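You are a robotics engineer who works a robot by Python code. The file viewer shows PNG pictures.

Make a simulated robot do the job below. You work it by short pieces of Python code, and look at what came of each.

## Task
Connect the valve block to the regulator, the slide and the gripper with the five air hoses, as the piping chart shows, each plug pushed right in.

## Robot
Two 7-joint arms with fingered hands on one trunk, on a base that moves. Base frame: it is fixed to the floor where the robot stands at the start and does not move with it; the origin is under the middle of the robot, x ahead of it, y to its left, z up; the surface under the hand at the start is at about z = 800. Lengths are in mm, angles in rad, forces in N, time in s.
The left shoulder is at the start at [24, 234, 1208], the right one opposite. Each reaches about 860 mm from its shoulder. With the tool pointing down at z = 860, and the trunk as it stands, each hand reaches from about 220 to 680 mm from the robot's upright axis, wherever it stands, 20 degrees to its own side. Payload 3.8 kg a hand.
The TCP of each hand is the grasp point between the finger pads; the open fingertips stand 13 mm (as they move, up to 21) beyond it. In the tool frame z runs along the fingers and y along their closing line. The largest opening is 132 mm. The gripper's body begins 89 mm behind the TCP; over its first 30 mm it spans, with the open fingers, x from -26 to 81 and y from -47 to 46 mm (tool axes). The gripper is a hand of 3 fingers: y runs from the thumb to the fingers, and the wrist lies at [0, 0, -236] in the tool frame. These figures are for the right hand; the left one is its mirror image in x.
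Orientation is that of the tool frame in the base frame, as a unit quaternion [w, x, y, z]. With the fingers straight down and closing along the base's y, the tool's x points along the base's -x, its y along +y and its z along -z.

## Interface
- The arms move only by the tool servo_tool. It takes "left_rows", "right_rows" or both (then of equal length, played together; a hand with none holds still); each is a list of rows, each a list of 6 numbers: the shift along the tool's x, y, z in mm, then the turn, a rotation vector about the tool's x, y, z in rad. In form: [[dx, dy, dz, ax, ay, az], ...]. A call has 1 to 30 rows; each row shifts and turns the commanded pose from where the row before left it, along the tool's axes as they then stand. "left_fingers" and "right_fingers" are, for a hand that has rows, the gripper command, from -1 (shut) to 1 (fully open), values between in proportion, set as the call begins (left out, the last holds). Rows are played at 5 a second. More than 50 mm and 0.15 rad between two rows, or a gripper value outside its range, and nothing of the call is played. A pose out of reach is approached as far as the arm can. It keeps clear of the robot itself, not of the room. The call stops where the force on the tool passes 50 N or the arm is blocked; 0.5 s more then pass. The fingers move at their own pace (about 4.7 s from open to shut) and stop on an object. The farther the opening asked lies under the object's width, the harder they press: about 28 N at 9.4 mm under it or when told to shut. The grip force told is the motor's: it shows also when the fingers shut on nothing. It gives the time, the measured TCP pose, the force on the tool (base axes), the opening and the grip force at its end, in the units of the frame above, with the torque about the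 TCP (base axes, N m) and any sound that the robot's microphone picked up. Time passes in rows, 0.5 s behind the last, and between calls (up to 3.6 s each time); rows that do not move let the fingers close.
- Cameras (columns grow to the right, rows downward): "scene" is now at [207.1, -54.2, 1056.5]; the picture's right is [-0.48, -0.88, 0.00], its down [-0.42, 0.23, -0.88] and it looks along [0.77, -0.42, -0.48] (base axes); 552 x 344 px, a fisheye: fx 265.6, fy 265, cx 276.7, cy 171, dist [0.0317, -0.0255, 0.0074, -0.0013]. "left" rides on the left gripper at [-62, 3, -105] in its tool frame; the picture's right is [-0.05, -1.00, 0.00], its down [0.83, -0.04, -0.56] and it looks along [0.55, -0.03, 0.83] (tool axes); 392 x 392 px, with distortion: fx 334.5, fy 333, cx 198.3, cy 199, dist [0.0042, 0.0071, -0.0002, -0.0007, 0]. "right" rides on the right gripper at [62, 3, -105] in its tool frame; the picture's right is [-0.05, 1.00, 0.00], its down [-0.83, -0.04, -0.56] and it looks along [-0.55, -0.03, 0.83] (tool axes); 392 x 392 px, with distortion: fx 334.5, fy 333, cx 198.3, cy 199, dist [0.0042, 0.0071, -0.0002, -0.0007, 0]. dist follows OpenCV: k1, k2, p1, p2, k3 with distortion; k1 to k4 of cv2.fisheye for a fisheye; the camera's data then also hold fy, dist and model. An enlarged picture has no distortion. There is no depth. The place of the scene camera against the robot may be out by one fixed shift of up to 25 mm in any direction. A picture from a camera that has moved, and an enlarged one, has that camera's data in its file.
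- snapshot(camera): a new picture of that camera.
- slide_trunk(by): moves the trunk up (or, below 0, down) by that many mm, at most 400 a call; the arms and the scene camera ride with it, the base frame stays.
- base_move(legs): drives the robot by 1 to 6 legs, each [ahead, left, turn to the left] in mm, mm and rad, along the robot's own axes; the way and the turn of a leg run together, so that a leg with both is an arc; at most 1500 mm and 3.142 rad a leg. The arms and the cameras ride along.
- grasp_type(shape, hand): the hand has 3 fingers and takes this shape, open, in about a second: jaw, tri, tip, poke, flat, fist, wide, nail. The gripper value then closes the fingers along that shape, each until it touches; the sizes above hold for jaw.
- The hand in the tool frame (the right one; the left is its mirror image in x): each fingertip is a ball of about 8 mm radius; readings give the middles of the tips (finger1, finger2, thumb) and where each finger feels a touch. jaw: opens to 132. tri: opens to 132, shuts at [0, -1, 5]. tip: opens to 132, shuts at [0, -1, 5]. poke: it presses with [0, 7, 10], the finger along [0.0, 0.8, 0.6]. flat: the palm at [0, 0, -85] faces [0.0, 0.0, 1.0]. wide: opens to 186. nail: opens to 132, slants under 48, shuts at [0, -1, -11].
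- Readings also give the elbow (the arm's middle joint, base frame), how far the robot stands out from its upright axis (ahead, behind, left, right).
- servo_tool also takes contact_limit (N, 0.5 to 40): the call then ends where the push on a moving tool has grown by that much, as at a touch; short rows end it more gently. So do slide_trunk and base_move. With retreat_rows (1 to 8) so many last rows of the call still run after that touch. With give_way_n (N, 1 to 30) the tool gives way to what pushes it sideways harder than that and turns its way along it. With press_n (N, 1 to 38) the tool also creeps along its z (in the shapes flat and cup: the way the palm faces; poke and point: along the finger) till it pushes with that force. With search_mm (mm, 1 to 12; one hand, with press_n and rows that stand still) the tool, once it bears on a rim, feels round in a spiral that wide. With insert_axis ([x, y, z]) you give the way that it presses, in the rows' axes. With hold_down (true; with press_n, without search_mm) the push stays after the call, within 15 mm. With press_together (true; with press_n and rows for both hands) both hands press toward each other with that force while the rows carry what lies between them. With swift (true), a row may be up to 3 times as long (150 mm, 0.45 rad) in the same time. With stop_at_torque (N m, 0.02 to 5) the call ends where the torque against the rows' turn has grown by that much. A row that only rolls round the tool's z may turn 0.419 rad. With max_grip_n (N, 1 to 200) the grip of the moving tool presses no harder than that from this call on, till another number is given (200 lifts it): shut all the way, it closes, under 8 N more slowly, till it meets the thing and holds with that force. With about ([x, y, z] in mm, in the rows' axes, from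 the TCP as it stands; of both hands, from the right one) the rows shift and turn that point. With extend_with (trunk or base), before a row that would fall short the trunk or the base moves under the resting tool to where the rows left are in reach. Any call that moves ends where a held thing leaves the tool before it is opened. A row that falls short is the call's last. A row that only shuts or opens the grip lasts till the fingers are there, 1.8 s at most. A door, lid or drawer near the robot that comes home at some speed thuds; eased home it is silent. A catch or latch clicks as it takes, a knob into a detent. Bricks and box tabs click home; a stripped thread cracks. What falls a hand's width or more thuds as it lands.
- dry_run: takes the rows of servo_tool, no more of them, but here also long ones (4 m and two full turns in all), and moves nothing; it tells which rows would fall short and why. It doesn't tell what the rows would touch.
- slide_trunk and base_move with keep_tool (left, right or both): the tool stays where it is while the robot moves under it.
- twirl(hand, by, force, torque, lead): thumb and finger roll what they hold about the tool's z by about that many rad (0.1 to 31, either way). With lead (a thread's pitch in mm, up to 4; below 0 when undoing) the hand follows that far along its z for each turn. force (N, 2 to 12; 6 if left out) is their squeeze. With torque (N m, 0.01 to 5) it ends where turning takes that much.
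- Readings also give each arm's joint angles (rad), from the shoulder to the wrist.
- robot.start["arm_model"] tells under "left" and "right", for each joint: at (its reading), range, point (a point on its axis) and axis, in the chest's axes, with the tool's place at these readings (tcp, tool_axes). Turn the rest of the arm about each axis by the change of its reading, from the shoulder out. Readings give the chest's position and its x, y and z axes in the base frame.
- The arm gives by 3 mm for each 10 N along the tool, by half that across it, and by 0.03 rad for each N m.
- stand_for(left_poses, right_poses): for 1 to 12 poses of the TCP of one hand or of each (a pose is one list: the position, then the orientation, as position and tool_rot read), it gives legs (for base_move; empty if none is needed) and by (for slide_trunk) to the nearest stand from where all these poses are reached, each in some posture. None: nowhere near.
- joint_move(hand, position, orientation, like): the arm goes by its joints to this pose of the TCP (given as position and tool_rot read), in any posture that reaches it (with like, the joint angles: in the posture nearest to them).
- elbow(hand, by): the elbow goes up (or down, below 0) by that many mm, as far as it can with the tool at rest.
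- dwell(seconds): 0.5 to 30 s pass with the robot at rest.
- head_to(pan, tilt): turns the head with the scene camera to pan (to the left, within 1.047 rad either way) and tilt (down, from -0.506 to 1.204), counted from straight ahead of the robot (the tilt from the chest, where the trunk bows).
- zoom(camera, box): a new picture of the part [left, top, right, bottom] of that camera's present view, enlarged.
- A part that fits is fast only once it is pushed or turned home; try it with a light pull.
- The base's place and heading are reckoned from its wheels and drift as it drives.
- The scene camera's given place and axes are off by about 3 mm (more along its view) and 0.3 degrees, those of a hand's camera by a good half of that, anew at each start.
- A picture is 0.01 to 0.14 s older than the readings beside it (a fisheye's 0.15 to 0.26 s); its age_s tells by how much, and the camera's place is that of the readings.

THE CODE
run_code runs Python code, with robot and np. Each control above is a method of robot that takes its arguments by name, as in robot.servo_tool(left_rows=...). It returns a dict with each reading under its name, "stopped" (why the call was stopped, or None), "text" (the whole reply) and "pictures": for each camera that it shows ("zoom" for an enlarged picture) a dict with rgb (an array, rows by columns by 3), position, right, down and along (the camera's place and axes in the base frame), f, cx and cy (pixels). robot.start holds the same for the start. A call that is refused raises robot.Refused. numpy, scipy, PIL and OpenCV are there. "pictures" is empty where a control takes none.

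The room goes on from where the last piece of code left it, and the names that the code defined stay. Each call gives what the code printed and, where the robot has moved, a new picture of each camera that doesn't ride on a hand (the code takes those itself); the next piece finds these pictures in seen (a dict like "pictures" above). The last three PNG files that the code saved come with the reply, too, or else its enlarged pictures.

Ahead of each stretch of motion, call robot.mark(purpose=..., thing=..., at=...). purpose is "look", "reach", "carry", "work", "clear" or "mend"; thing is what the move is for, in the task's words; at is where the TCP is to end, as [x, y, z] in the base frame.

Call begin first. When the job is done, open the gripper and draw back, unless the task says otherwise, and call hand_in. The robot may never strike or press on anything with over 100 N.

Request:
begin()

```text
The code runs in /workdir/runs/start0.
clock: 0.0
left_position: [372.1, -12.5, 1151.2]
left_tool_rot: [0.0, -0.002, 1.0, 0.001]
left_wrist_force: [0.2, 0.3, 0.2]
left_moment: [0.01, 0.01, -0.01]
left_gripper_width: 131.7
left_gripper_force: 0.1
left_shape: jaw
left_fingertips: [[-11.9, 74.1, 5.4], [12.3, 73.4, 5.5], [0.0, -75.2, 3.8]]
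left_joint angles: [2.15, 0.703, -1.384, 1.662, -1.051, 1.58, -0.152]
left_elbow: [300.6, 278.2, 1370.5]
right_position: [348.9, -508.5, 1126.0]
right_tool_rot: [0.0, 0.001, 1.0, 0.0]
right_wrist_force: [0.2, -0.3, -0.6]
right_moment: [0.03, -0.03, 0.01]
right_gripper_width: 131.8
right_gripper_force: 0.2
right_shape: jaw
right_fingertips: [[11.5, 74.1, 5.9], [-12.2, 73.8, 5.4], [0.7, -75.1, 4.4]]
right_joint angles: [-0.003, 2.059, 0.234, 1.609, -1.082, 1.627, 1.714]
right_elbow: [50.6, -524.3, 1333.7]
trunk travel left (down, up): [-480.0, 1.0]
robot x, y, heading: [0.8, 1.3, 0.002]
stands out: [459.0, 280.0, 334.0, 595.0]
chest position: [-16.6, 1.6, 1183.8]
chest axes: [[0.9918, 0.0, -0.1274], [0.0, 1.0, 0.0], [0.1274, 0.0, 0.9918]]
head pan, tilt: [-0.501, 0.503]
at 0 s; pictures: scene
```

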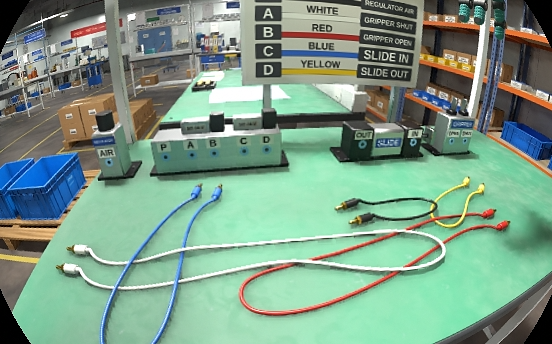

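```python
import json
from PIL import Image
print(robot.start.keys())
print(robot.start['arm_model'])
p=robot.start['pictures']['scene']
print({k:v for k,v in p.items() if k!='rgb'})
def save(p,name,scale=1):
    im=Image.fromarray(np.asarray(p['rgb']).astype(np.uint8))
    if scale!=1: im=im.resize((int(im.width*scale),int(im.height*scale)),Image.LANCZOS)
    im.save(name)
save(p,'s0.png',2.5)
z=robot.zoom(camera='scene',box=[230,0,440,100])
print(z['text'])
print({k:v for k,v in z['pictures']['zoom'].items() if k!='rgb'},z['pictures']['zoom']['rgb'].shape)
save(z['pictures']['zoom'],'z0.png')
z=robot.zoom(camera='scene',box=[80,90,300,220])
save(z['pictures']['zoom'],'z1.png')
```

```text
dict_keys(['stopped', 'text', 'clock', 'left_position', 'left_tool_rot', 'left_wrist_force', 'left_moment', 'left_gripper_width', 'left_gripper_force', 'left_shape', 'left_fingertips', 'left_joint angles', 'left_elbow', 'right_position', 'right_tool_rot', 'right_wrist_force', 'right_moment', 'right_gripper_width', 'right_gripper_force', 'right_shape', 'right_fingertips', 'right_joint angles', 'right_elbow', 'trunk travel left (down, up)', 'robot x, y, heading', 'stands out', 'chest position', 'chest axes', 'head pan, tilt', 'pictures', 'arm_model'])
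{'left': {'at': [2.15077, 0.70319, -1.38317, 1.66225, -1.04999, 1.58005, -0.15167], 'range': [[-1.15192, 2.96706], [-0.40143, 2.56563], [-2.56563, 2.56563], [0.03491, 2.51327], [-2.86234, 2.86234], [-2.00713, 2.00713], [-3.00197, 3.00197]], 'point': [[20.0, 173.9, 0.0], [37.1, 233.6, 30.2], [111.5, 255.4, 88.0], [291.6, 277.7, 225.3], [329.1, 187.6, 245.9], [359.2, -12.5, 251.7], [366.3, -12.5, 197.2]], 'axis': [[0.0, -0.9553, -0.2955], [-0.548, -0.2472, 0.7991], [-0.7694, -0.2259, -0.5975], [0.5996, 0.0671, -0.7975], [-0.1491, 0.9884, -0.0289], [0.9804, 0.1515, 0.126], [-0.1275, 0.0003, 0.9918]], 'slides': [False, False, False, False, False, False, False], 'tcp': [389.4, -12.5, 17.3], 'tool_axes': [[-0.9918, -0.0004, -0.1275], [-0.0004, 1.0, -0.0004], [0.1275, -0.0003, -0.9918]]}, 'right': {'at': [-0.00419, 2.06001, 0.23318, 1.60937, -1.08228, 1.62647, 1.71374], 'range': [[-1.15192, 2.96706], [-0.40143, 2.56563], [-2.56563, 2.56563], [0.03491, 2.51327], [-2.86234, 2.86234], [-2.00713, 2.00713], [-3.00197, 3.00197]], 'point': [[20.0, -173.9, 0.0], [19.9, -242.9, 0.0], [20.0, -328.3, 45.5], [49.0, -524.3, 157.4], [142.8, -536.8, 188.9], [339.7, -508.2, 225.6], [346.8, -508.2, 171.1]], 'axis': [[0.0, -0.9553, 0.2955], [-1.0, 0.0012, 0.004], [0.0008, -0.8827, 0.47], [-0.227, 0.4575, 0.8597], [0.9731, 0.1413, 0.1817], [-0.1404, 0.9899, -0.018], [0.128, 0.0001, -0.9918]], 'slides': [False, False, False, False, False, False, False], 'tcp': [370.0, -508.2, -8.8], 'tool_axes': [[-0.9918, 0.001, -0.128], [0.0009, 1.0, 0.0002], [0.128, 0.0001, -0.9918]]}}
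{'position': array([ 207.1,  -54.2, 1056.5]), 'right': array([-0.48  , -0.8772,  0.    ]), 'down': array([-0.4229,  0.2314, -0.8761]), 'along': array([ 0.7686, -0.4206, -0.4821]), 'f': 265.6, 'cx': 276.7, 'cy': 171.0, 'fy': 265.0, 'dist': array([ 0.0317, -0.0255,  0.0074, -0.0013]), 'model': 'fisheye', 'age_s': 0.23}
2.00 times; it has an f, cx and cy of its own
{'position': array([ 207.1,  -54.2, 1056.5]), 'right': array([-0.48  , -0.8772,  0.    ]), 'down': array([-0.4229,  0.2314, -0.8761]), 'along': array([ 0.7686, -0.4206, -0.4821]), 'f': 530.6, 'cx': 108.7, 'cy': 581.8, 'age_s': 0.23} (552, 552, 3)
at 0 s; pictures: s0.png, z0.png, z1.png
```

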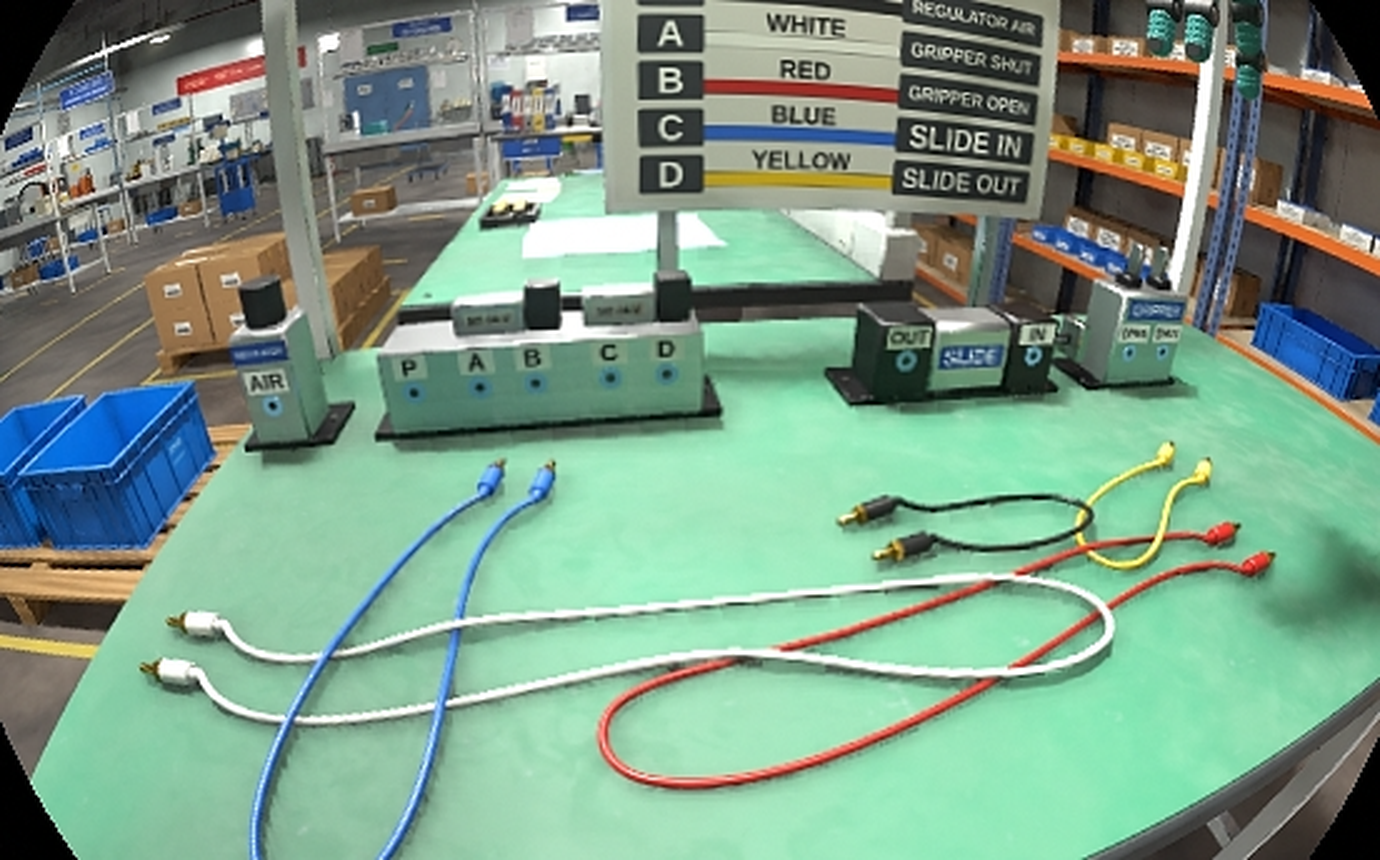

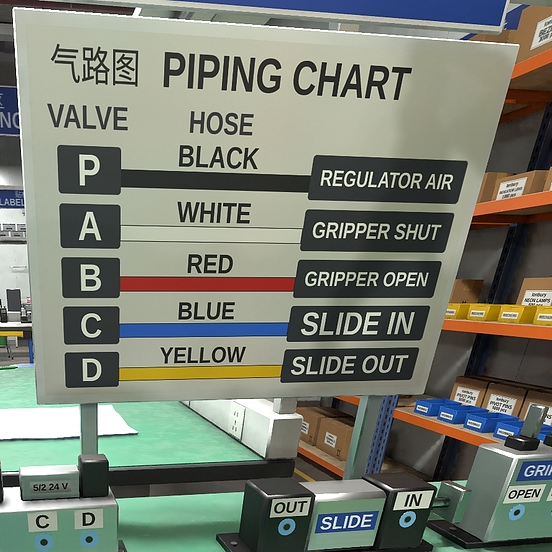

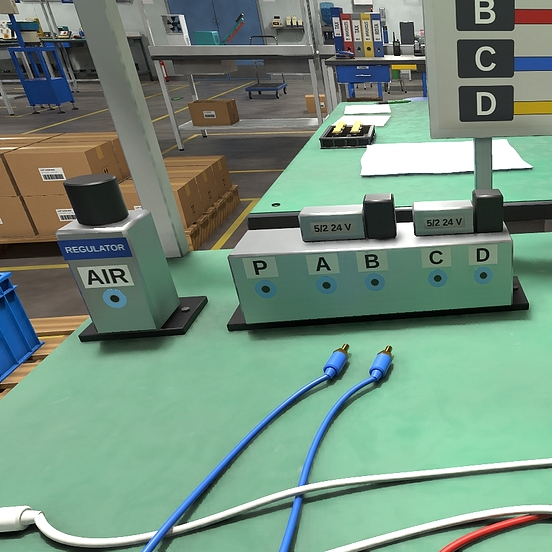

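```python
import cv2
from scipy.spatial.transform import Rotation as Rot
np.set_printoptions(precision=3,suppress=True,linewidth=160)
def ray(p,u,v):
    if p.get('dist') is not None and np.any(p.get('dist')):
        K=np.array([[p['f'],0,p['cx']],[0,p.get('fy',p['f']),p['cy']],[0,0,1.]])
        pt=np.array([[[u,v]]],float)
        if p.get('model')=='fisheye': x,y=cv2.fisheye.undistortPoints(pt,K,np.array(p['dist'],float))[0,0]
        else: x,y=cv2.undistortPoints(pt,K,np.array(p['dist'],float))[0,0]
    else:
        x=(u-p['cx'])/p['f'];y=(v-p['cy'])/p.get('fy',p['f'])
    d=x*np.array(p['right'])+y*np.array(p['down'])+np.array(p['along'])
    return np.array(p['position'],float),d/np.linalg.norm(d)
def onz(p,u,v,z):
    o,d=ray(p,u,v);return o+d*(z-o[2])/d[2]
def proj(p,X):
    X=np.atleast_2d(np.array(X,float))-p['position']
    c=np.stack([X@p['right'],X@p['down'],X@p['along']],1)
    K=np.array([[p['f'],0,p['cx']],[0,p.get('fy',p['f']),p['cy']],[0,0,1.]])
    if p.get('dist') is not None and np.any(p.get('dist')):
        if p.get('model')=='fisheye': return cv2.fisheye.projectPoints(c[None],np.zeros(3),np.zeros(3),K,np.array(p['dist'],float))[0][0]
        return cv2.projectPoints(c,np.zeros(3),np.zeros(3),K,np.array(p['dist'],float))[0][:,0]
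    return np.stack([K[0,0]*c[:,0]/c[:,2]+K[0,2],K[1,1]*c[:,1]/c[:,2]+K[1,2]],1)
def tri(*rays):
    A=np.zeros((3,3));b=np.zeros(3)
    for o,d in rays:
        M=np.eye(3)-np.outer(d,d);A+=M;b+=M@o
    X=np.linalg.solve(A,b)
    return X,[float(np.linalg.norm(np.cross(X-o,d))) for o,d in rays]
def zoom(cam,box,name=None,scale=1):
    p=robot.zoom(camera=cam,box=[float(b) for b in box])['pictures']['zoom']
    if name: save(p,name,scale)
    return p
def snap(cam,name=None,scale=2):
    p=robot.snapshot(camera=cam)['pictures'][cam]
    if name: save(p,name,scale)
    return p
S0=p
L0=snap('left','l0.png');R0=snap('right','r0.png')
for q in (L0,R0): print({k:v for k,v in q.items() if k!='rgb'})
W0=zoom('scene',[0,0,552,344],'w0.png',2)
print({k:v for k,v in W0.items() if k!='rgb'})
```

```text
{'position': array([ 433.6,  -10.1, 1254.3]), 'right': array([ 0.052, -0.999,  0.001]), 'down': array([-0.831, -0.042,  0.554]), 'along': array([-0.554, -0.03 , -0.832]), 'f': 334.5, 'cx': 198.3, 'cy': 199.0, 'fy': 333.0, 'dist': array([ 0.004,  0.007, -0.   , -0.001,  0.   ]), 'model': 'radial', 'age_s': 0.093}
{'position': array([ 287.3, -505.5, 1233.6]), 'right': array([0.054, 0.999, 0.001]), 'down': array([ 0.83 , -0.045,  0.556]), 'along': array([ 0.555, -0.029, -0.831]), 'f': 334.5, 'cx': 198.3, 'cy': 199.0, 'fy': 333.0, 'dist': array([ 0.004,  0.007, -0.   , -0.001,  0.   ]), 'model': 'radial', 'age_s': 0.111}
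{'position': array([ 207.1,  -54.2, 1056.5]), 'right': array([-0.48 , -0.877,  0.   ]), 'down': array([-0.423,  0.231, -0.876]), 'along': array([ 0.769, -0.421, -0.482]), 'f': 128.7, 'cx': 275.8, 'cy': 275.8, 'age_s': 0.23}
at 0 s; pictures: l0.png, r0.png, w0.png
```

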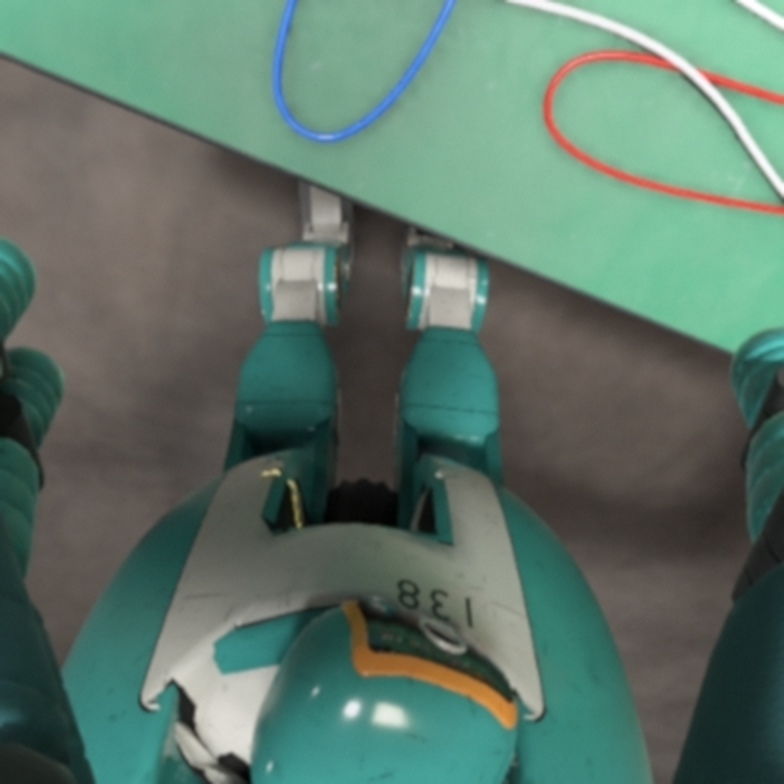

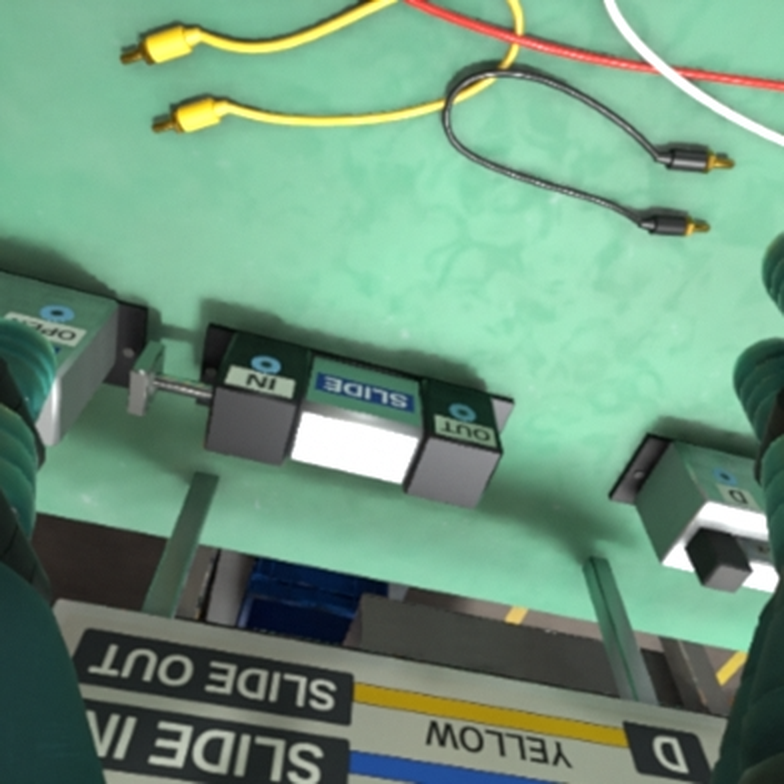

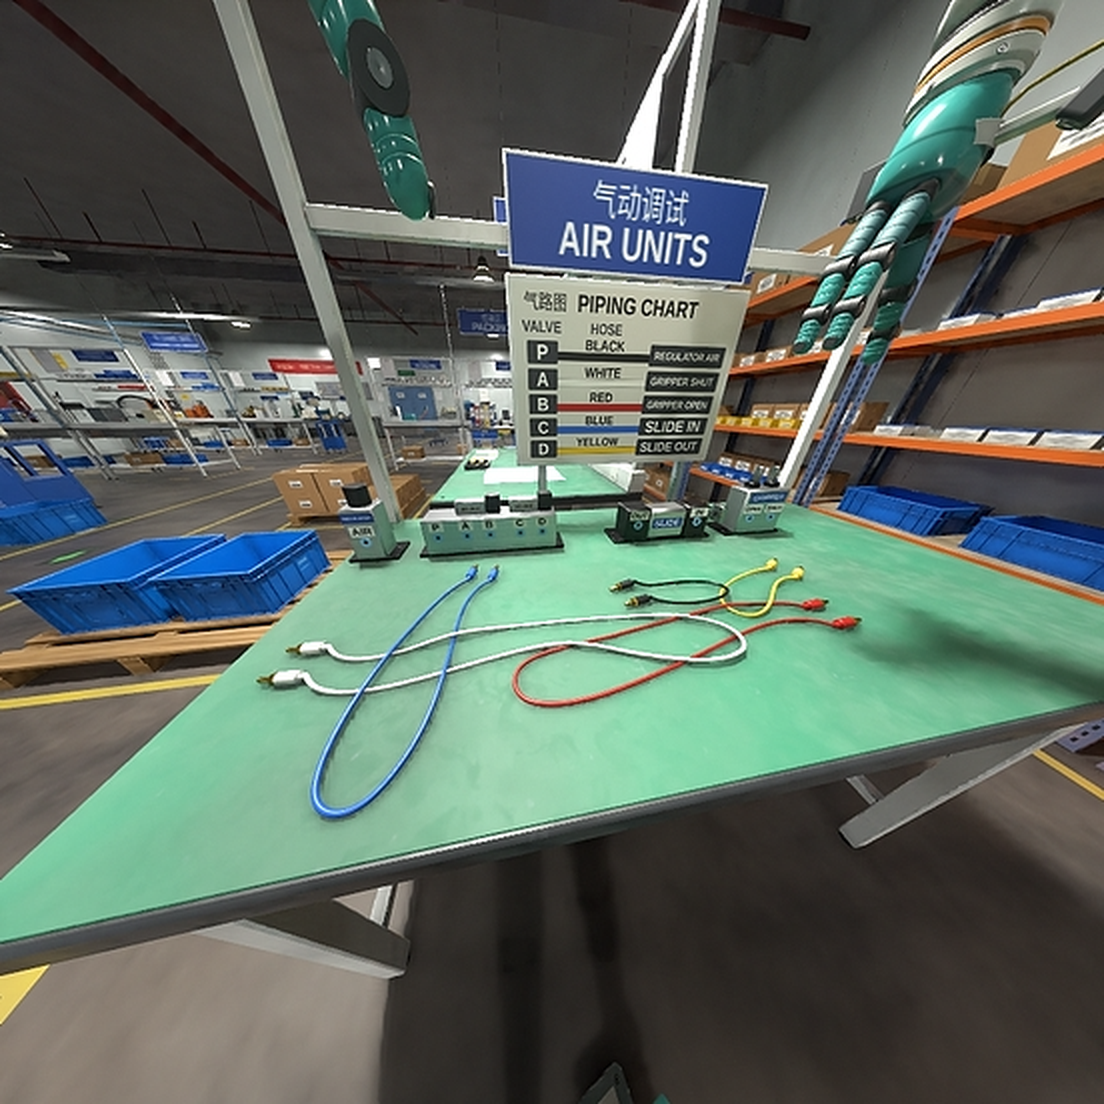

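```python
def zat(cam,base,X,half,name=None,scale=1):
    u,v=proj(base,X)[0]
    return zoom(cam,[u-half,v-half,u+half,v+half],name,scale)
def montage(ims,name,cols=None,size=None):
    ims=[np.asarray(i['rgb'] if isinstance(i,dict) else i).astype(np.uint8) for i in ims]
    if size: ims=[cv2.resize(i,(size,size),interpolation=cv2.INTER_CUBIC) for i in ims]
    cols=cols or len(ims);h=max(i.shape[0] for i in ims);w=max(i.shape[1] for i in ims)
    rows=(len(ims)+cols-1)//cols
    M=np.zeros((rows*h,cols*w,3),np.uint8)
    for k,i in enumerate(ims): M[(k//cols)*h:(k//cols)*h+i.shape[0],(k%cols)*w:(k%cols)*w+i.shape[1]]=i
    Image.fromarray(M).save(name)
a=zoom('scene',[328,185,383,240]);b=zoom('scene',[345,115,425,175]);c=zoom('scene',[425,105,485,165]);d=zoom('scene',[455,170,515,235])
montage([a,b,c,d],'m0.png',2)
e=zoom('right',[310,60,380,130]);f_=zoom('right',[110,150,250,230]);g=zoom('right',[55,5,125,75]);h=zoom('right',[300,200,380,280])
montage([e,f_,g,h],'m1.png',2)
for q in (a,b,c,d,e,f_,g,h): print(q['rgb'].shape,q['f'],q['cx'],q['cy'],q['along'])
ZA=dict(a=a,b=b,c=c,d=d,e=e,f=f_,g=g,h=h)
```

```text
(552, 552, 3) 2059.2 -369.2 -67.8 [ 0.769 -0.421 -0.482]
(552, 552, 3) 1505.8 -395.1 442.3 [ 0.769 -0.421 -0.482]
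(552, 552, 3) 1419.7 -878.6 521.0 [ 0.769 -0.421 -0.482]
(552, 552, 3) 1154.4 -905.1 82.9 [ 0.769 -0.421 -0.482]
(392, 392, 3) 1866.7 -622.0 778.0 [ 0.555 -0.029 -0.831]
(392, 392, 3) 937.2 247.1 221.2 [ 0.555 -0.029 -0.831]
(392, 392, 3) 1871.1 799.2 1086.4 [ 0.555 -0.029 -0.831]
(392, 392, 3) 1632.2 -495.2 -4.9 [ 0.555 -0.029 -0.831]
at 0 s; pictures: m0.png, m1.png
```

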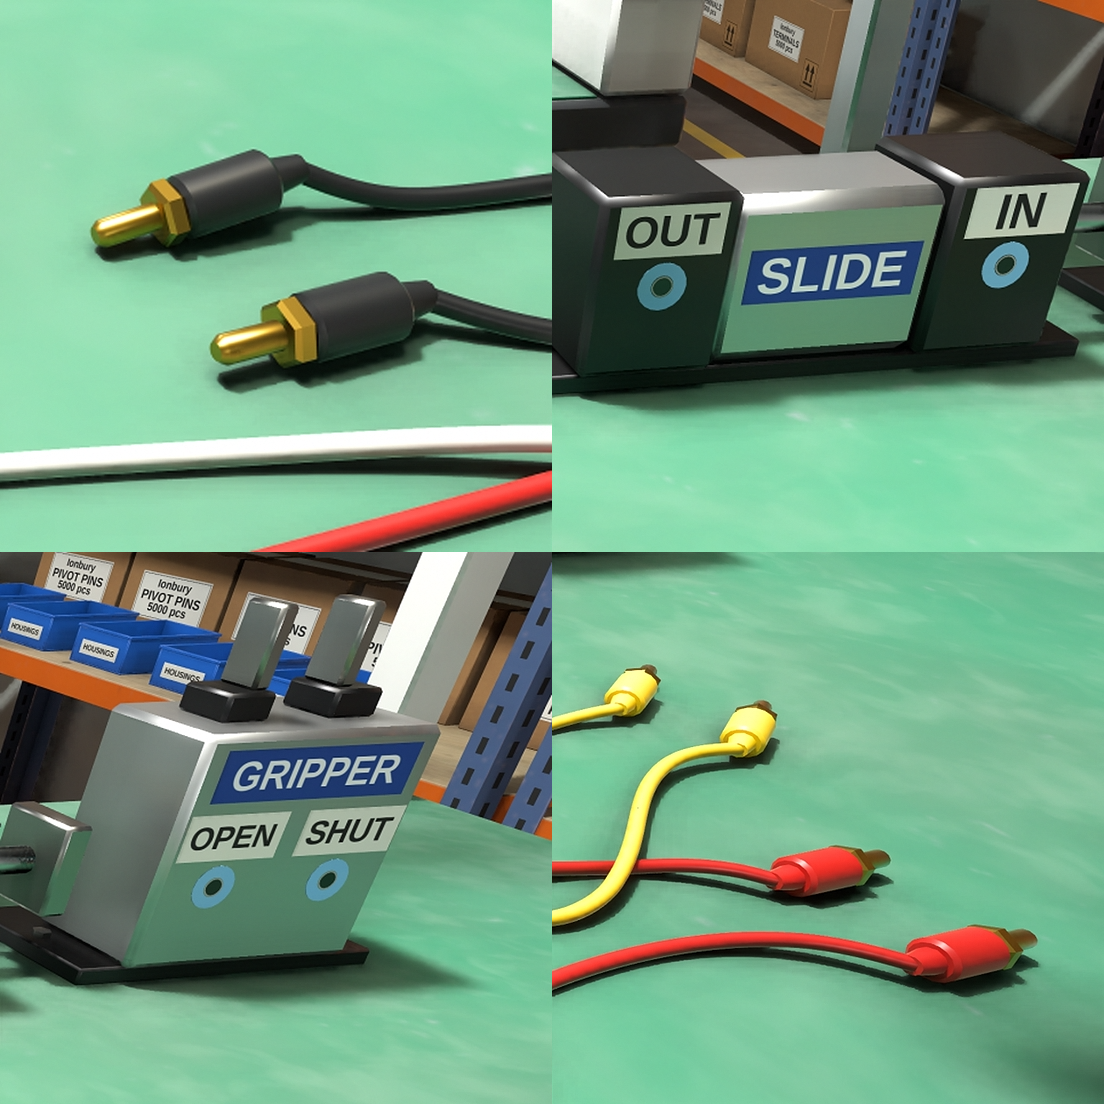

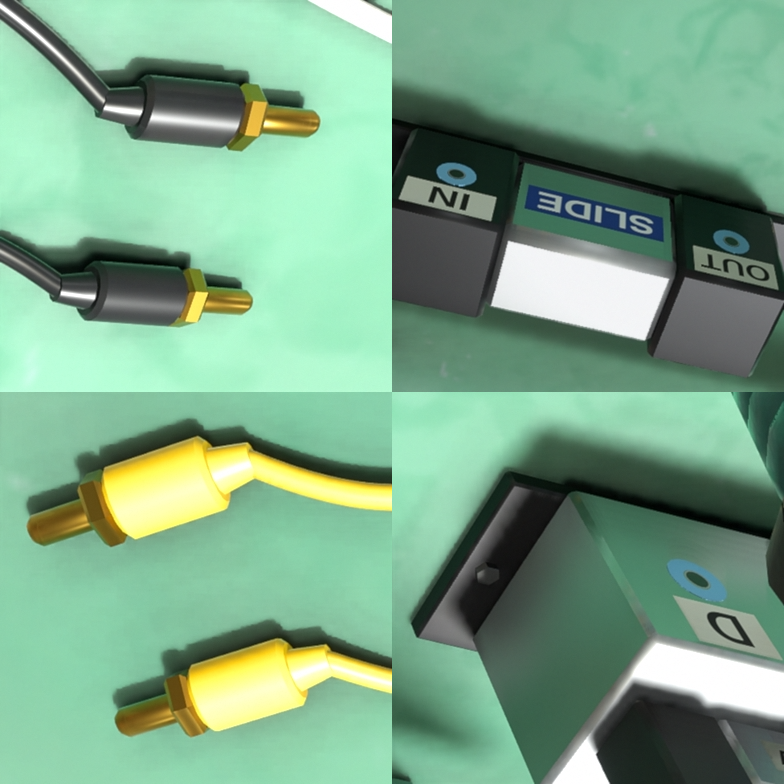

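```python
def rings(p,minarea=60,show=None):
    im=np.asarray(p['rgb']).astype(np.uint8)
    hsv=cv2.cvtColor(im,cv2.COLOR_RGB2HSV)
    m=((hsv[...,0]>=92)&(hsv[...,0]<=105)&(hsv[...,1]>55)&(hsv[...,1]<190)&(hsv[...,2]>90)).astype(np.uint8)
    m=cv2.morphologyEx(m,cv2.MORPH_OPEN,np.ones((2,2),np.uint8),anchor=(0,0)) if False else cv2.medianBlur(m,3)
    cs,hi=cv2.findContours(m,cv2.RETR_CCOMP,cv2.CHAIN_APPROX_NONE)
    out=[]
    for i,cn in enumerate(cs):
        if hi[0][i][3]!=-1 or len(cn)<15: continue
        A=cv2.contourArea(cn)
        if A<minarea: continue
        el=cv2.fitEllipse(cn);ea=np.pi*el[1][0]*el[1][1]/4
        if abs(A/ea-1)>0.06 or hi[0][i][2]==-1: continue
        out.append((el[0][0],el[0][1],el[1][0]+1,el[1][1]+1,el[2]))
    return sorted(out)
pix=dict(AIR=(109,162),P=(166,157),A=(192,154),B=(214,153),C=(244,151),D=(267,149),OUT=(363,144),IN=(413,142),OPEN=(452,141),SHUT=(465,141))
SR={}
for k,(u,v) in pix.items():
    q=zoom('scene',[u-23,v-23,u+23,v+23])
    rr=rings(q)
    r=min(rr,key=lambda r:np.hypot(r[0]-276,r[1]-276))
    SR[k]=(q,r);print(k,np.round(r,1),q['f'])
RR={}
for k,(u,v) in dict(OUT=(231,206),IN=(132.5,182),OPEN=(28,156),D=(362,238)).items():
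    q=zoom('right',[u-25,v-25,u+25,v+25])
    rr=rings(q)
    print(k,np.round(rr,1),q['f'])
    if rr: RR[k]=(q,rr[0])
for k in RR:
    print(k,tri(ray(SR[k][0],*SR[k][1][:2]),ray(RR[k][0],*RR[k][1][:2])))
montage([SR[k][0] for k in SR],'m0.png',4,350)
```

```text
AIR [296.5 283.3  68.9  95.9 111.2] 2059.2
P [283.4 281.9  68.4  84.4 107.7] 2059.2
A [284.4 288.6  69.5  81.2 104.1] 2059.2
B [283.9 281.9  68.9  78.   99.5] 2059.2
C [281.9 279.7  66.8  73.5  86.3] 2059.2
D [274.8 283.1  65.7  72.2  74.8] 2059.2
OUT [263.7 285.1  57.5  72.7  49.1] 2059.2
IN [262.8 288.4  52.1  74.1  46.4] 2059.2
OPEN [248.6 290.4  43.4  69.1  46.6] 1927.3
SHUT [247.4 287.9  38.3  64.1  46.7] 1777.4
OUT [[197.  197.6  55.9 106.6 112.6]] 2610.9
IN [[199.7 197.6  60.7 113.9 102.4]] 2610.9
OPEN [[198.1 200.   60.7 130.7  94.5]] 2615.2
D [[198.4 198.7  44.1 108.4 121.2]] 2610.9
OUT (array([ 572.082, -471.28 ,  834.65 ]), [2.8087180299903727, 2.808718029990324])
IN (array([ 525.72 , -608.035,  832.856]), [3.746624681286057, 3.746624681286152])
OPEN (array([ 480.06 , -740.616,  831.796]), [4.5627379315894006, 4.562737931589466])
D (array([ 639.858, -269.407,  838.116]), [1.3310680918436142, 1.331068091843574])
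at 0 s; pictures: m0.png
```

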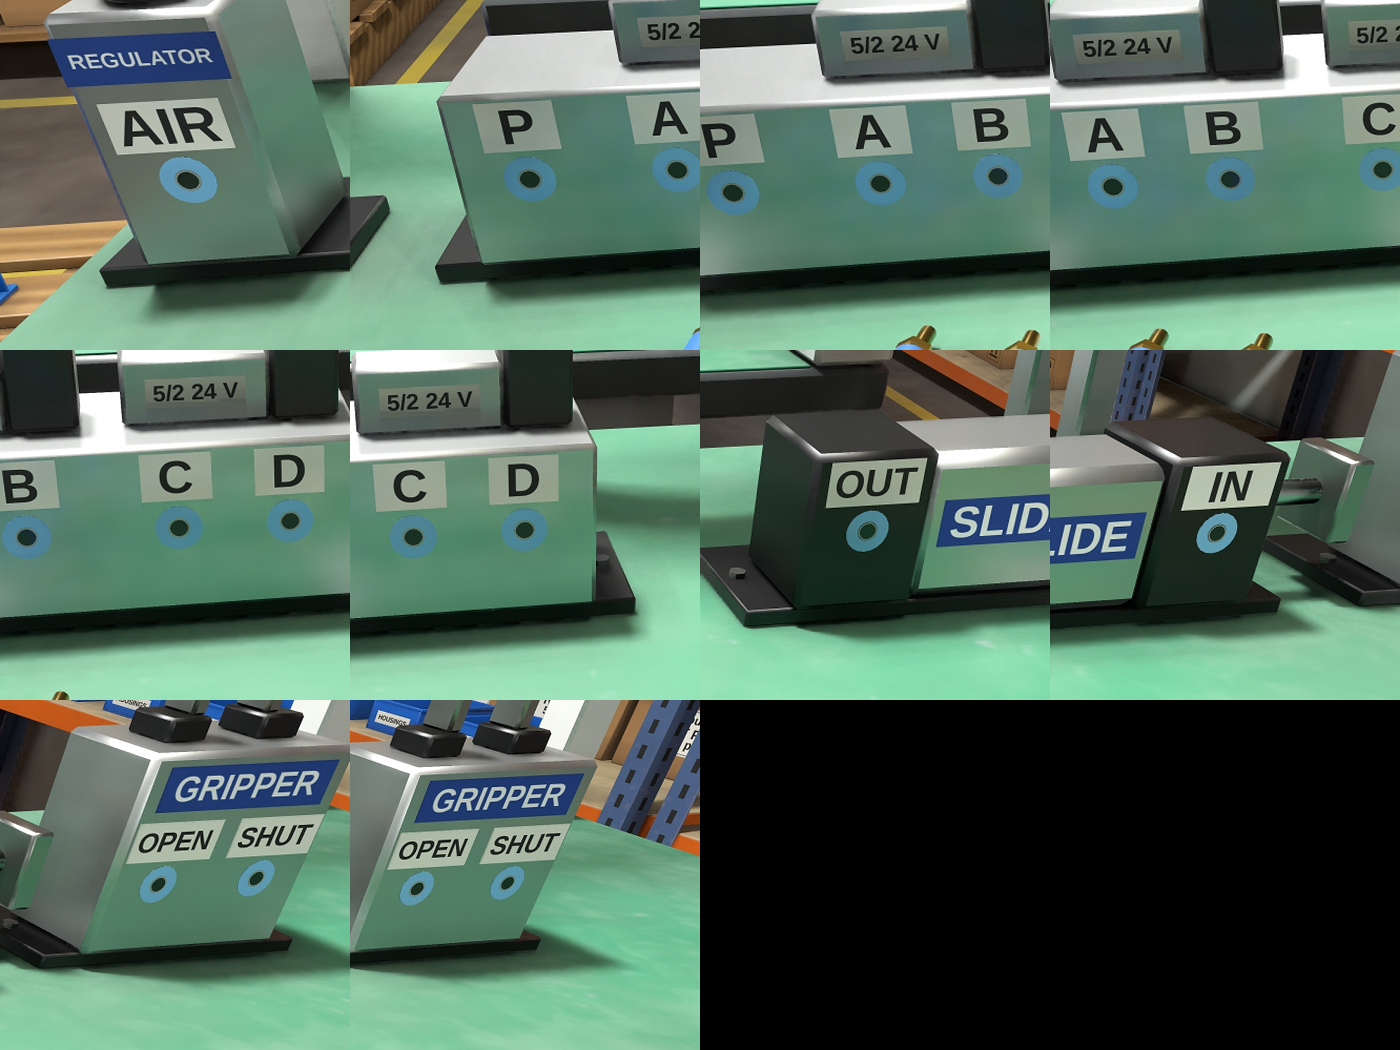

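```python
h1=zoom('scene',[440,0,530,45]); h2=zoom('scene',[405,185,465,240]); h3=zoom('scene',[105,235,195,305]); h4=zoom('right',[200,0,280,80])
montage([h1,h2,h3,h4],'m0.png',2,600)
def ortho(p,xr,yr,z,res=1.0,shift=(0,0,0)):
    xs=np.arange(xr[1],xr[0],-res);ys=np.arange(yr[1],yr[0],-res)
    X,Y=np.meshgrid(xs,ys,indexing='ij')
    P=np.stack([X.ravel(),Y.ravel(),np.full(X.size,z)],1)-np.array(shift)
    uv=proj(p,P).reshape(len(xs),len(ys),2).astype(np.float32)
    return cv2.remap(np.asarray(p['rgb']).astype(np.uint8),uv[...,0],uv[...,1],cv2.INTER_CUBIC)
o=ortho(W0,(-100,900),(-1000,400),803)
for x in range(-100,900,100):
    cv2.line(o,(0,900-x),(1400,900-x),(0,0,0),1);cv2.putText(o,str(x),(0,900-x),0,0.5,(255,255,0))
for y in range(-1000,400,100):
    cv2.line(o,(400-y,0),(400-y,1000),(0,0,0),1);cv2.putText(o,str(y),(400-y,12),0,0.5,(255,255,0))
Image.fromarray(o).save('o.png')
e=ZA['e']
pts=[onz(e,u,v,808) for u,v in [(320,124),(265,120),(243,118),(140,110),(105,105)]]
print(np.array(pts),[np.linalg.norm(q-pts[0]) for q in pts])
print(tri(ray(e,318,124),ray(ZA['a'],213,350)),tri(ray(e,251,302),ray(ZA['a'],94,236)))
```

```text
[[ 408.068 -301.977  808.   ]
 [ 406.533 -314.371  808.   ]
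 [ 405.833 -319.338  808.   ]
 [ 402.862 -342.465  808.   ]
 [ 401.362 -350.378  808.   ]] [np.float64(0.0), np.float64(12.488731538301339), np.float64(17.504371226942045), np.float64(40.82119049967096), np.float64(48.863664643953456)]
(array([ 414.795, -296.057,  799.556]), [4.4952696984427565, 4.495269698442673]) (array([ 456.338, -301.697,  796.913]), [3.7590148388513156, 3.7590148388512308])
at 0 s; pictures: m0.png, o.png
```

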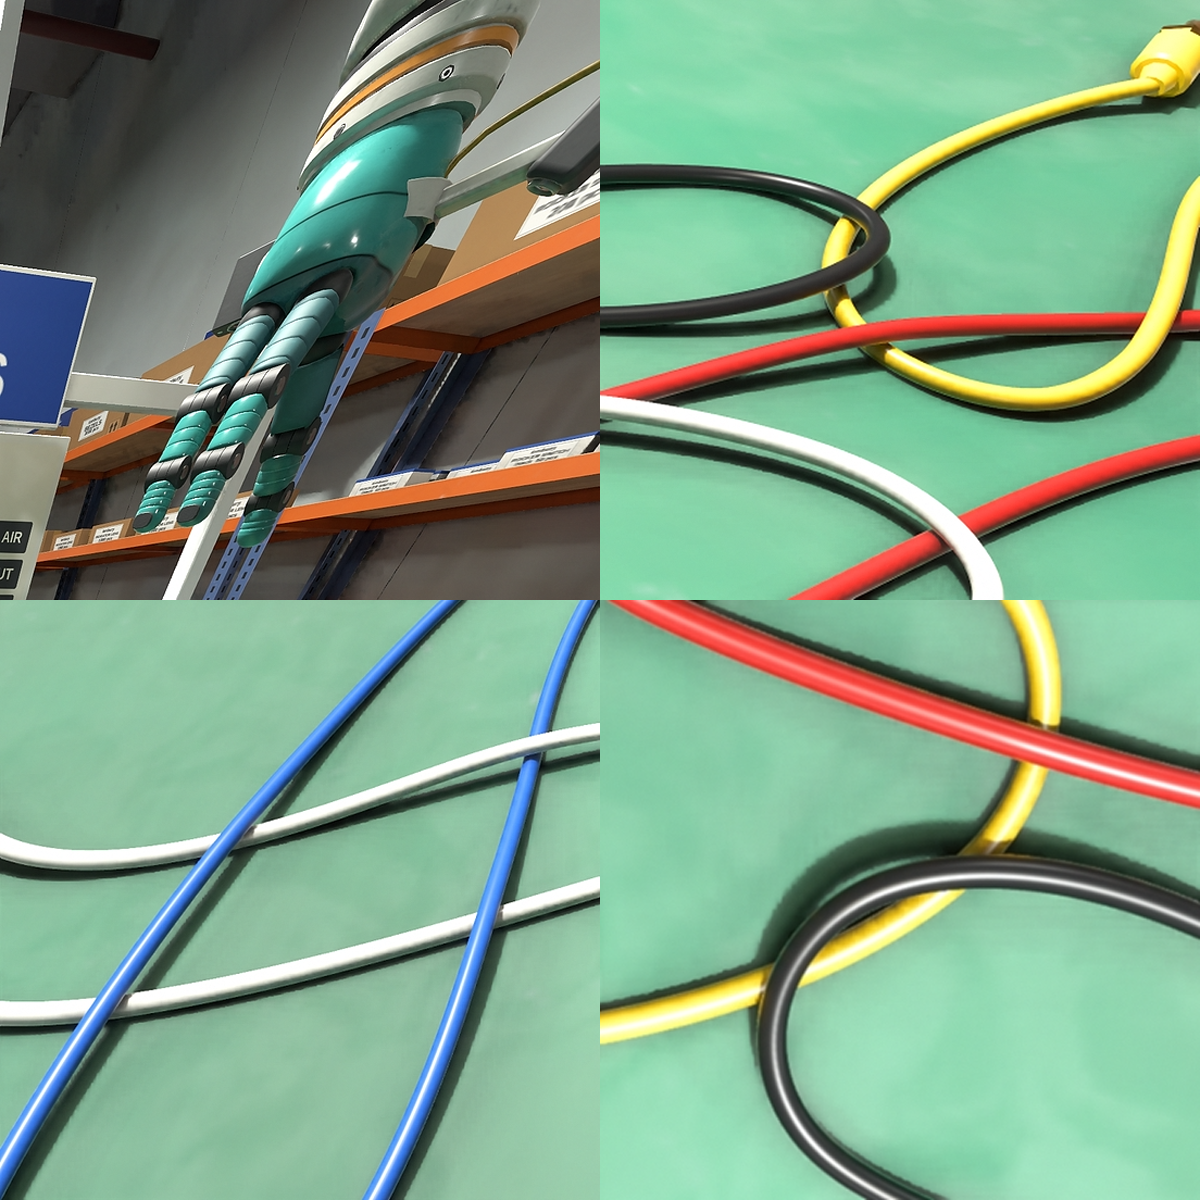

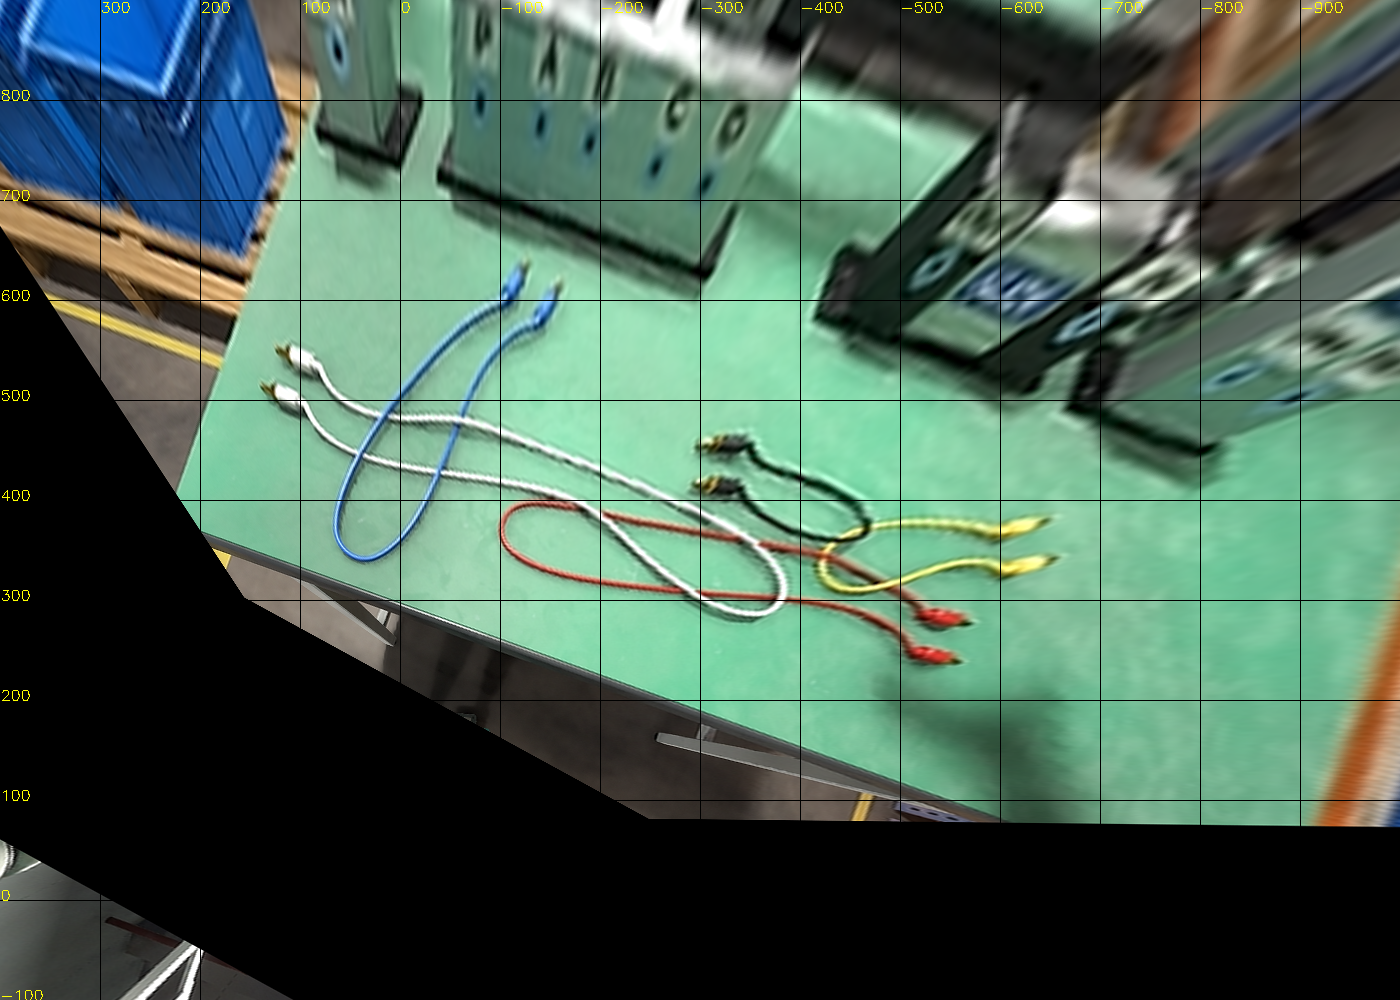

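```python
print('legs',onz(W0,200,487,0),onz(W0,425,422,0))
q1=zoom('left',[110,60,290,240]);q2=zoom('scene',[60,330,500,344]);q3=zoom('left',[0,100,392,392])
montage([q1,q2,q3],'m0.png',2,700)
print(q2['f'],q2['cx'],q2['cy'])
st=robot.start
def Rq(q): return Rot.from_quat([q[1],q[2],q[3],q[0]]).as_matrix()
def toq(R):
    q=Rot.from_matrix(R).as_quat();return [float(q[3]),float(q[0]),float(q[1]),float(q[2])]
tipsR=np.array(st['right_position'])+np.array(st['right_fingertips'])@Rq(st['right_tool_rot']).T
tipsL=np.array(st['left_position'])+np.array(st['left_fingertips'])@Rq(st['left_tool_rot']).T
h5=zoom('scene',[455,0,510,45])
h6=zoom('scene',[0,0,420,6])
def mark(p,pts,col=(255,0,0),r=3):
    im=np.ascontiguousarray(np.asarray(p['rgb']).astype(np.uint8)).copy()
    for u,v in proj(p,pts):
        if abs(u)<1e4 and abs(v)<1e4: cv2.circle(im,(int(round(u*16)),int(round(v*16))),int(r*16),col,1,cv2.LINE_AA,4)
    return im
montage([mark(h5,tipsR),mark(h6,tipsL)],'m1.png')
print(proj(h5,tipsR),h5['f'],proj(h6,tipsL),h6['f'])
```

```text
legs [403.736 207.627   0.   ] [  15.255 -894.25     0.   ]
205.2 268.0 111.7
[[275.765 266.565]
 [161.924 284.662]
 [400.719 325.885]] 868.5 [[-407.664 -141.998]
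 [-898.753 -461.019]
 [ 316.068  102.747]] 193.8
at 0 s; pictures: m0.png, m1.png
```

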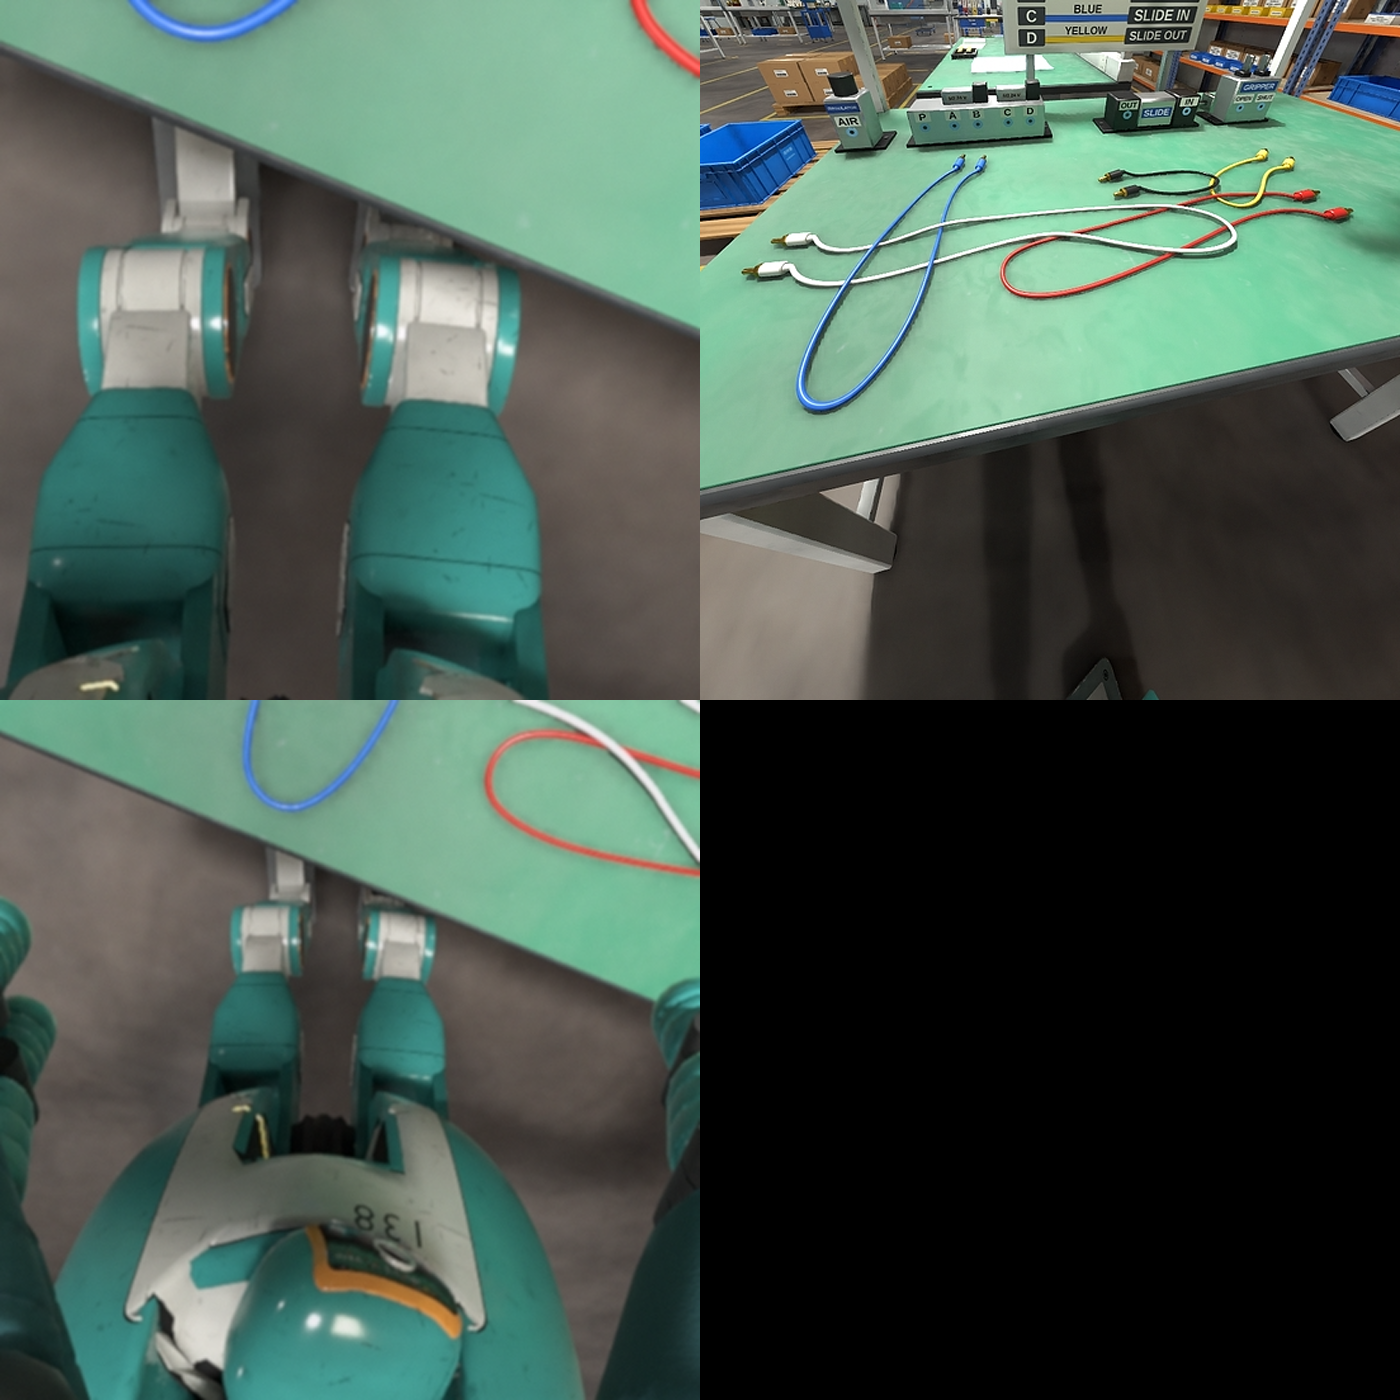

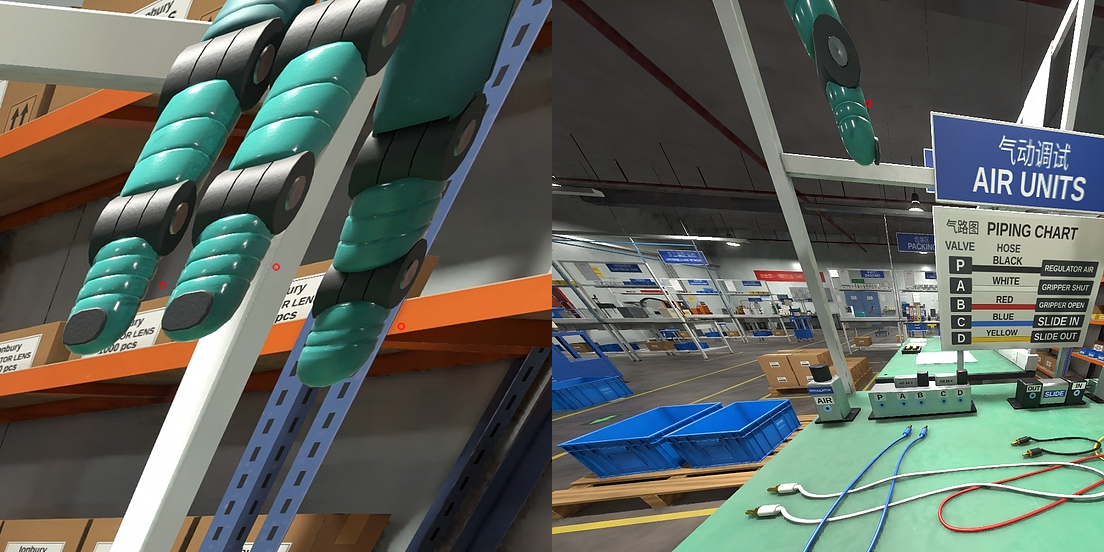

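```python
from scipy.optimize import least_squares
def axes(p): return np.stack([p['right'],p['down'],p['along']],1).astype(float)
def adj(p,shift=(0,0,0),rv=(0,0,0)):
    q=dict(p);A=axes(p);U,_,Vt=np.linalg.svd(A);A=U@Vt@Rot.from_rotvec(rv).as_matrix()
    q['position']=np.array(p['position'],float)+np.array(shift);q['right'],q['down'],q['along']=A.T
    return q
names=list(pix)
def unpack(x):
    th,n0,z0=x[12:15];us=x[15:25]
    N=np.array([np.cos(th),np.sin(th),0]);U=np.array([-np.sin(th),np.cos(th),0])
    return {k:N*n0+U*u+np.array([0,0,z0]) for k,u in zip(names,us)}
def res(x):
    P=unpack(x);r=[]
    S=lambda p:adj(p,x[0:3],x[3:6]);R=lambda p:adj(p,x[6:9],x[9:12])
    for k in names: r+=list((proj(S(SR[k][0]),P[k])[0]-SR[k][1][:2])/1.0)
    for k in RR: r+=list((proj(R(RR[k][0]),P[k])[0]-RR[k][1][:2])/1.0)
    r+=list(((proj(S(h5),tipsR)-np.array([[200,307],[100,325],[329,360]]))/4).ravel())
    r+=list((proj(S(h6),tipsL[2])[0]-[308,145])/3)
    for X,a,b in ((x[25:28],(306,123),(227,348)),(x[28:31],(240,301),(106,233))):
        r+=list((proj(R(ZA['e']),X)[0]-a)/2)+list((proj(S(ZA['a']),X)[0]-b)/2)
    r+=list(x[3:6]/0.005)+list(x[6:9]/1.7)+list(x[9:12]/0.003)+list(x[0:3]/25)
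    return np.array(r)
x0=np.r_[np.zeros(12),-0.325,692,838,[270,160,106,66,-10,-50,-263,-408,-548,-592],[408,-302,808,450,-305,808]]
sol=least_squares(res,x0,x_scale='jac');x=sol.x
print(x[:12],x[12:15],x[15:25],x[25:]);print(sol.fun)
print(np.sqrt(np.diag(np.linalg.inv(sol.jac.T@sol.jac))))
P0=unpack(x);X0=x.copy()
for k in P0: print(k,P0[k])
```

```text
[-12.291  -3.65    7.787  -0.001  -0.001  -0.003  -0.125  -0.146  -0.32   -0.     -0.      0.001] [ -0.342 688.459 843.779] [ 291.01   160.269  104.93    59.736   -0.62   -45.895 -257.265 -398.148 -534.003 -589.365] [ 408.353 -304.238  805.421  449.712 -309.714  803.117]
[ 0.015  0.246  0.003  0.041 -0.001 -0.01  -0.001 -0.008 -0.    -0.004 -0.039  0.005  0.076 -0.177  0.001 -0.175  0.04  -0.003  0.01   0.154  0.053  0.019
  0.03  -0.092  0.013  0.022 -0.07   0.148 -0.659  1.232 -1.473  0.217  1.833 -0.189  1.058 -1.788 -0.026 -0.064 -0.041 -0.038 -0.084 -0.2   -0.132 -0.128
 -0.258 -0.112 -0.512 -0.074 -0.086 -0.188 -0.003 -0.097  0.282 -0.492 -0.146  0.311]
[1.299 1.574 1.342 0.004 0.002 0.001 1.069 1.638 1.215 0.003 0.002 0.002 0.003 2.4   1.828 3.432 2.752 2.516 2.35  2.175 2.093 2.096 2.533 3.208 3.498 1.428
 1.366 1.862 1.562 1.377 1.912]
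AIR [746.203  42.94  843.779]
P [702.302 -80.21  843.779]
A [ 683.72  -132.337  843.779]
B [ 668.545 -174.906  843.779]
C [ 648.278 -231.758  843.779]
D [ 633.076 -274.404  843.779]
OUT [ 562.101 -473.502  843.779]
IN [ 514.795 -606.205  843.779]
OPEN [ 469.177 -734.172  843.779]
SHUT [ 450.587 -786.32   843.779]
at 0 s; pictures: none, as the robot has not moved
```

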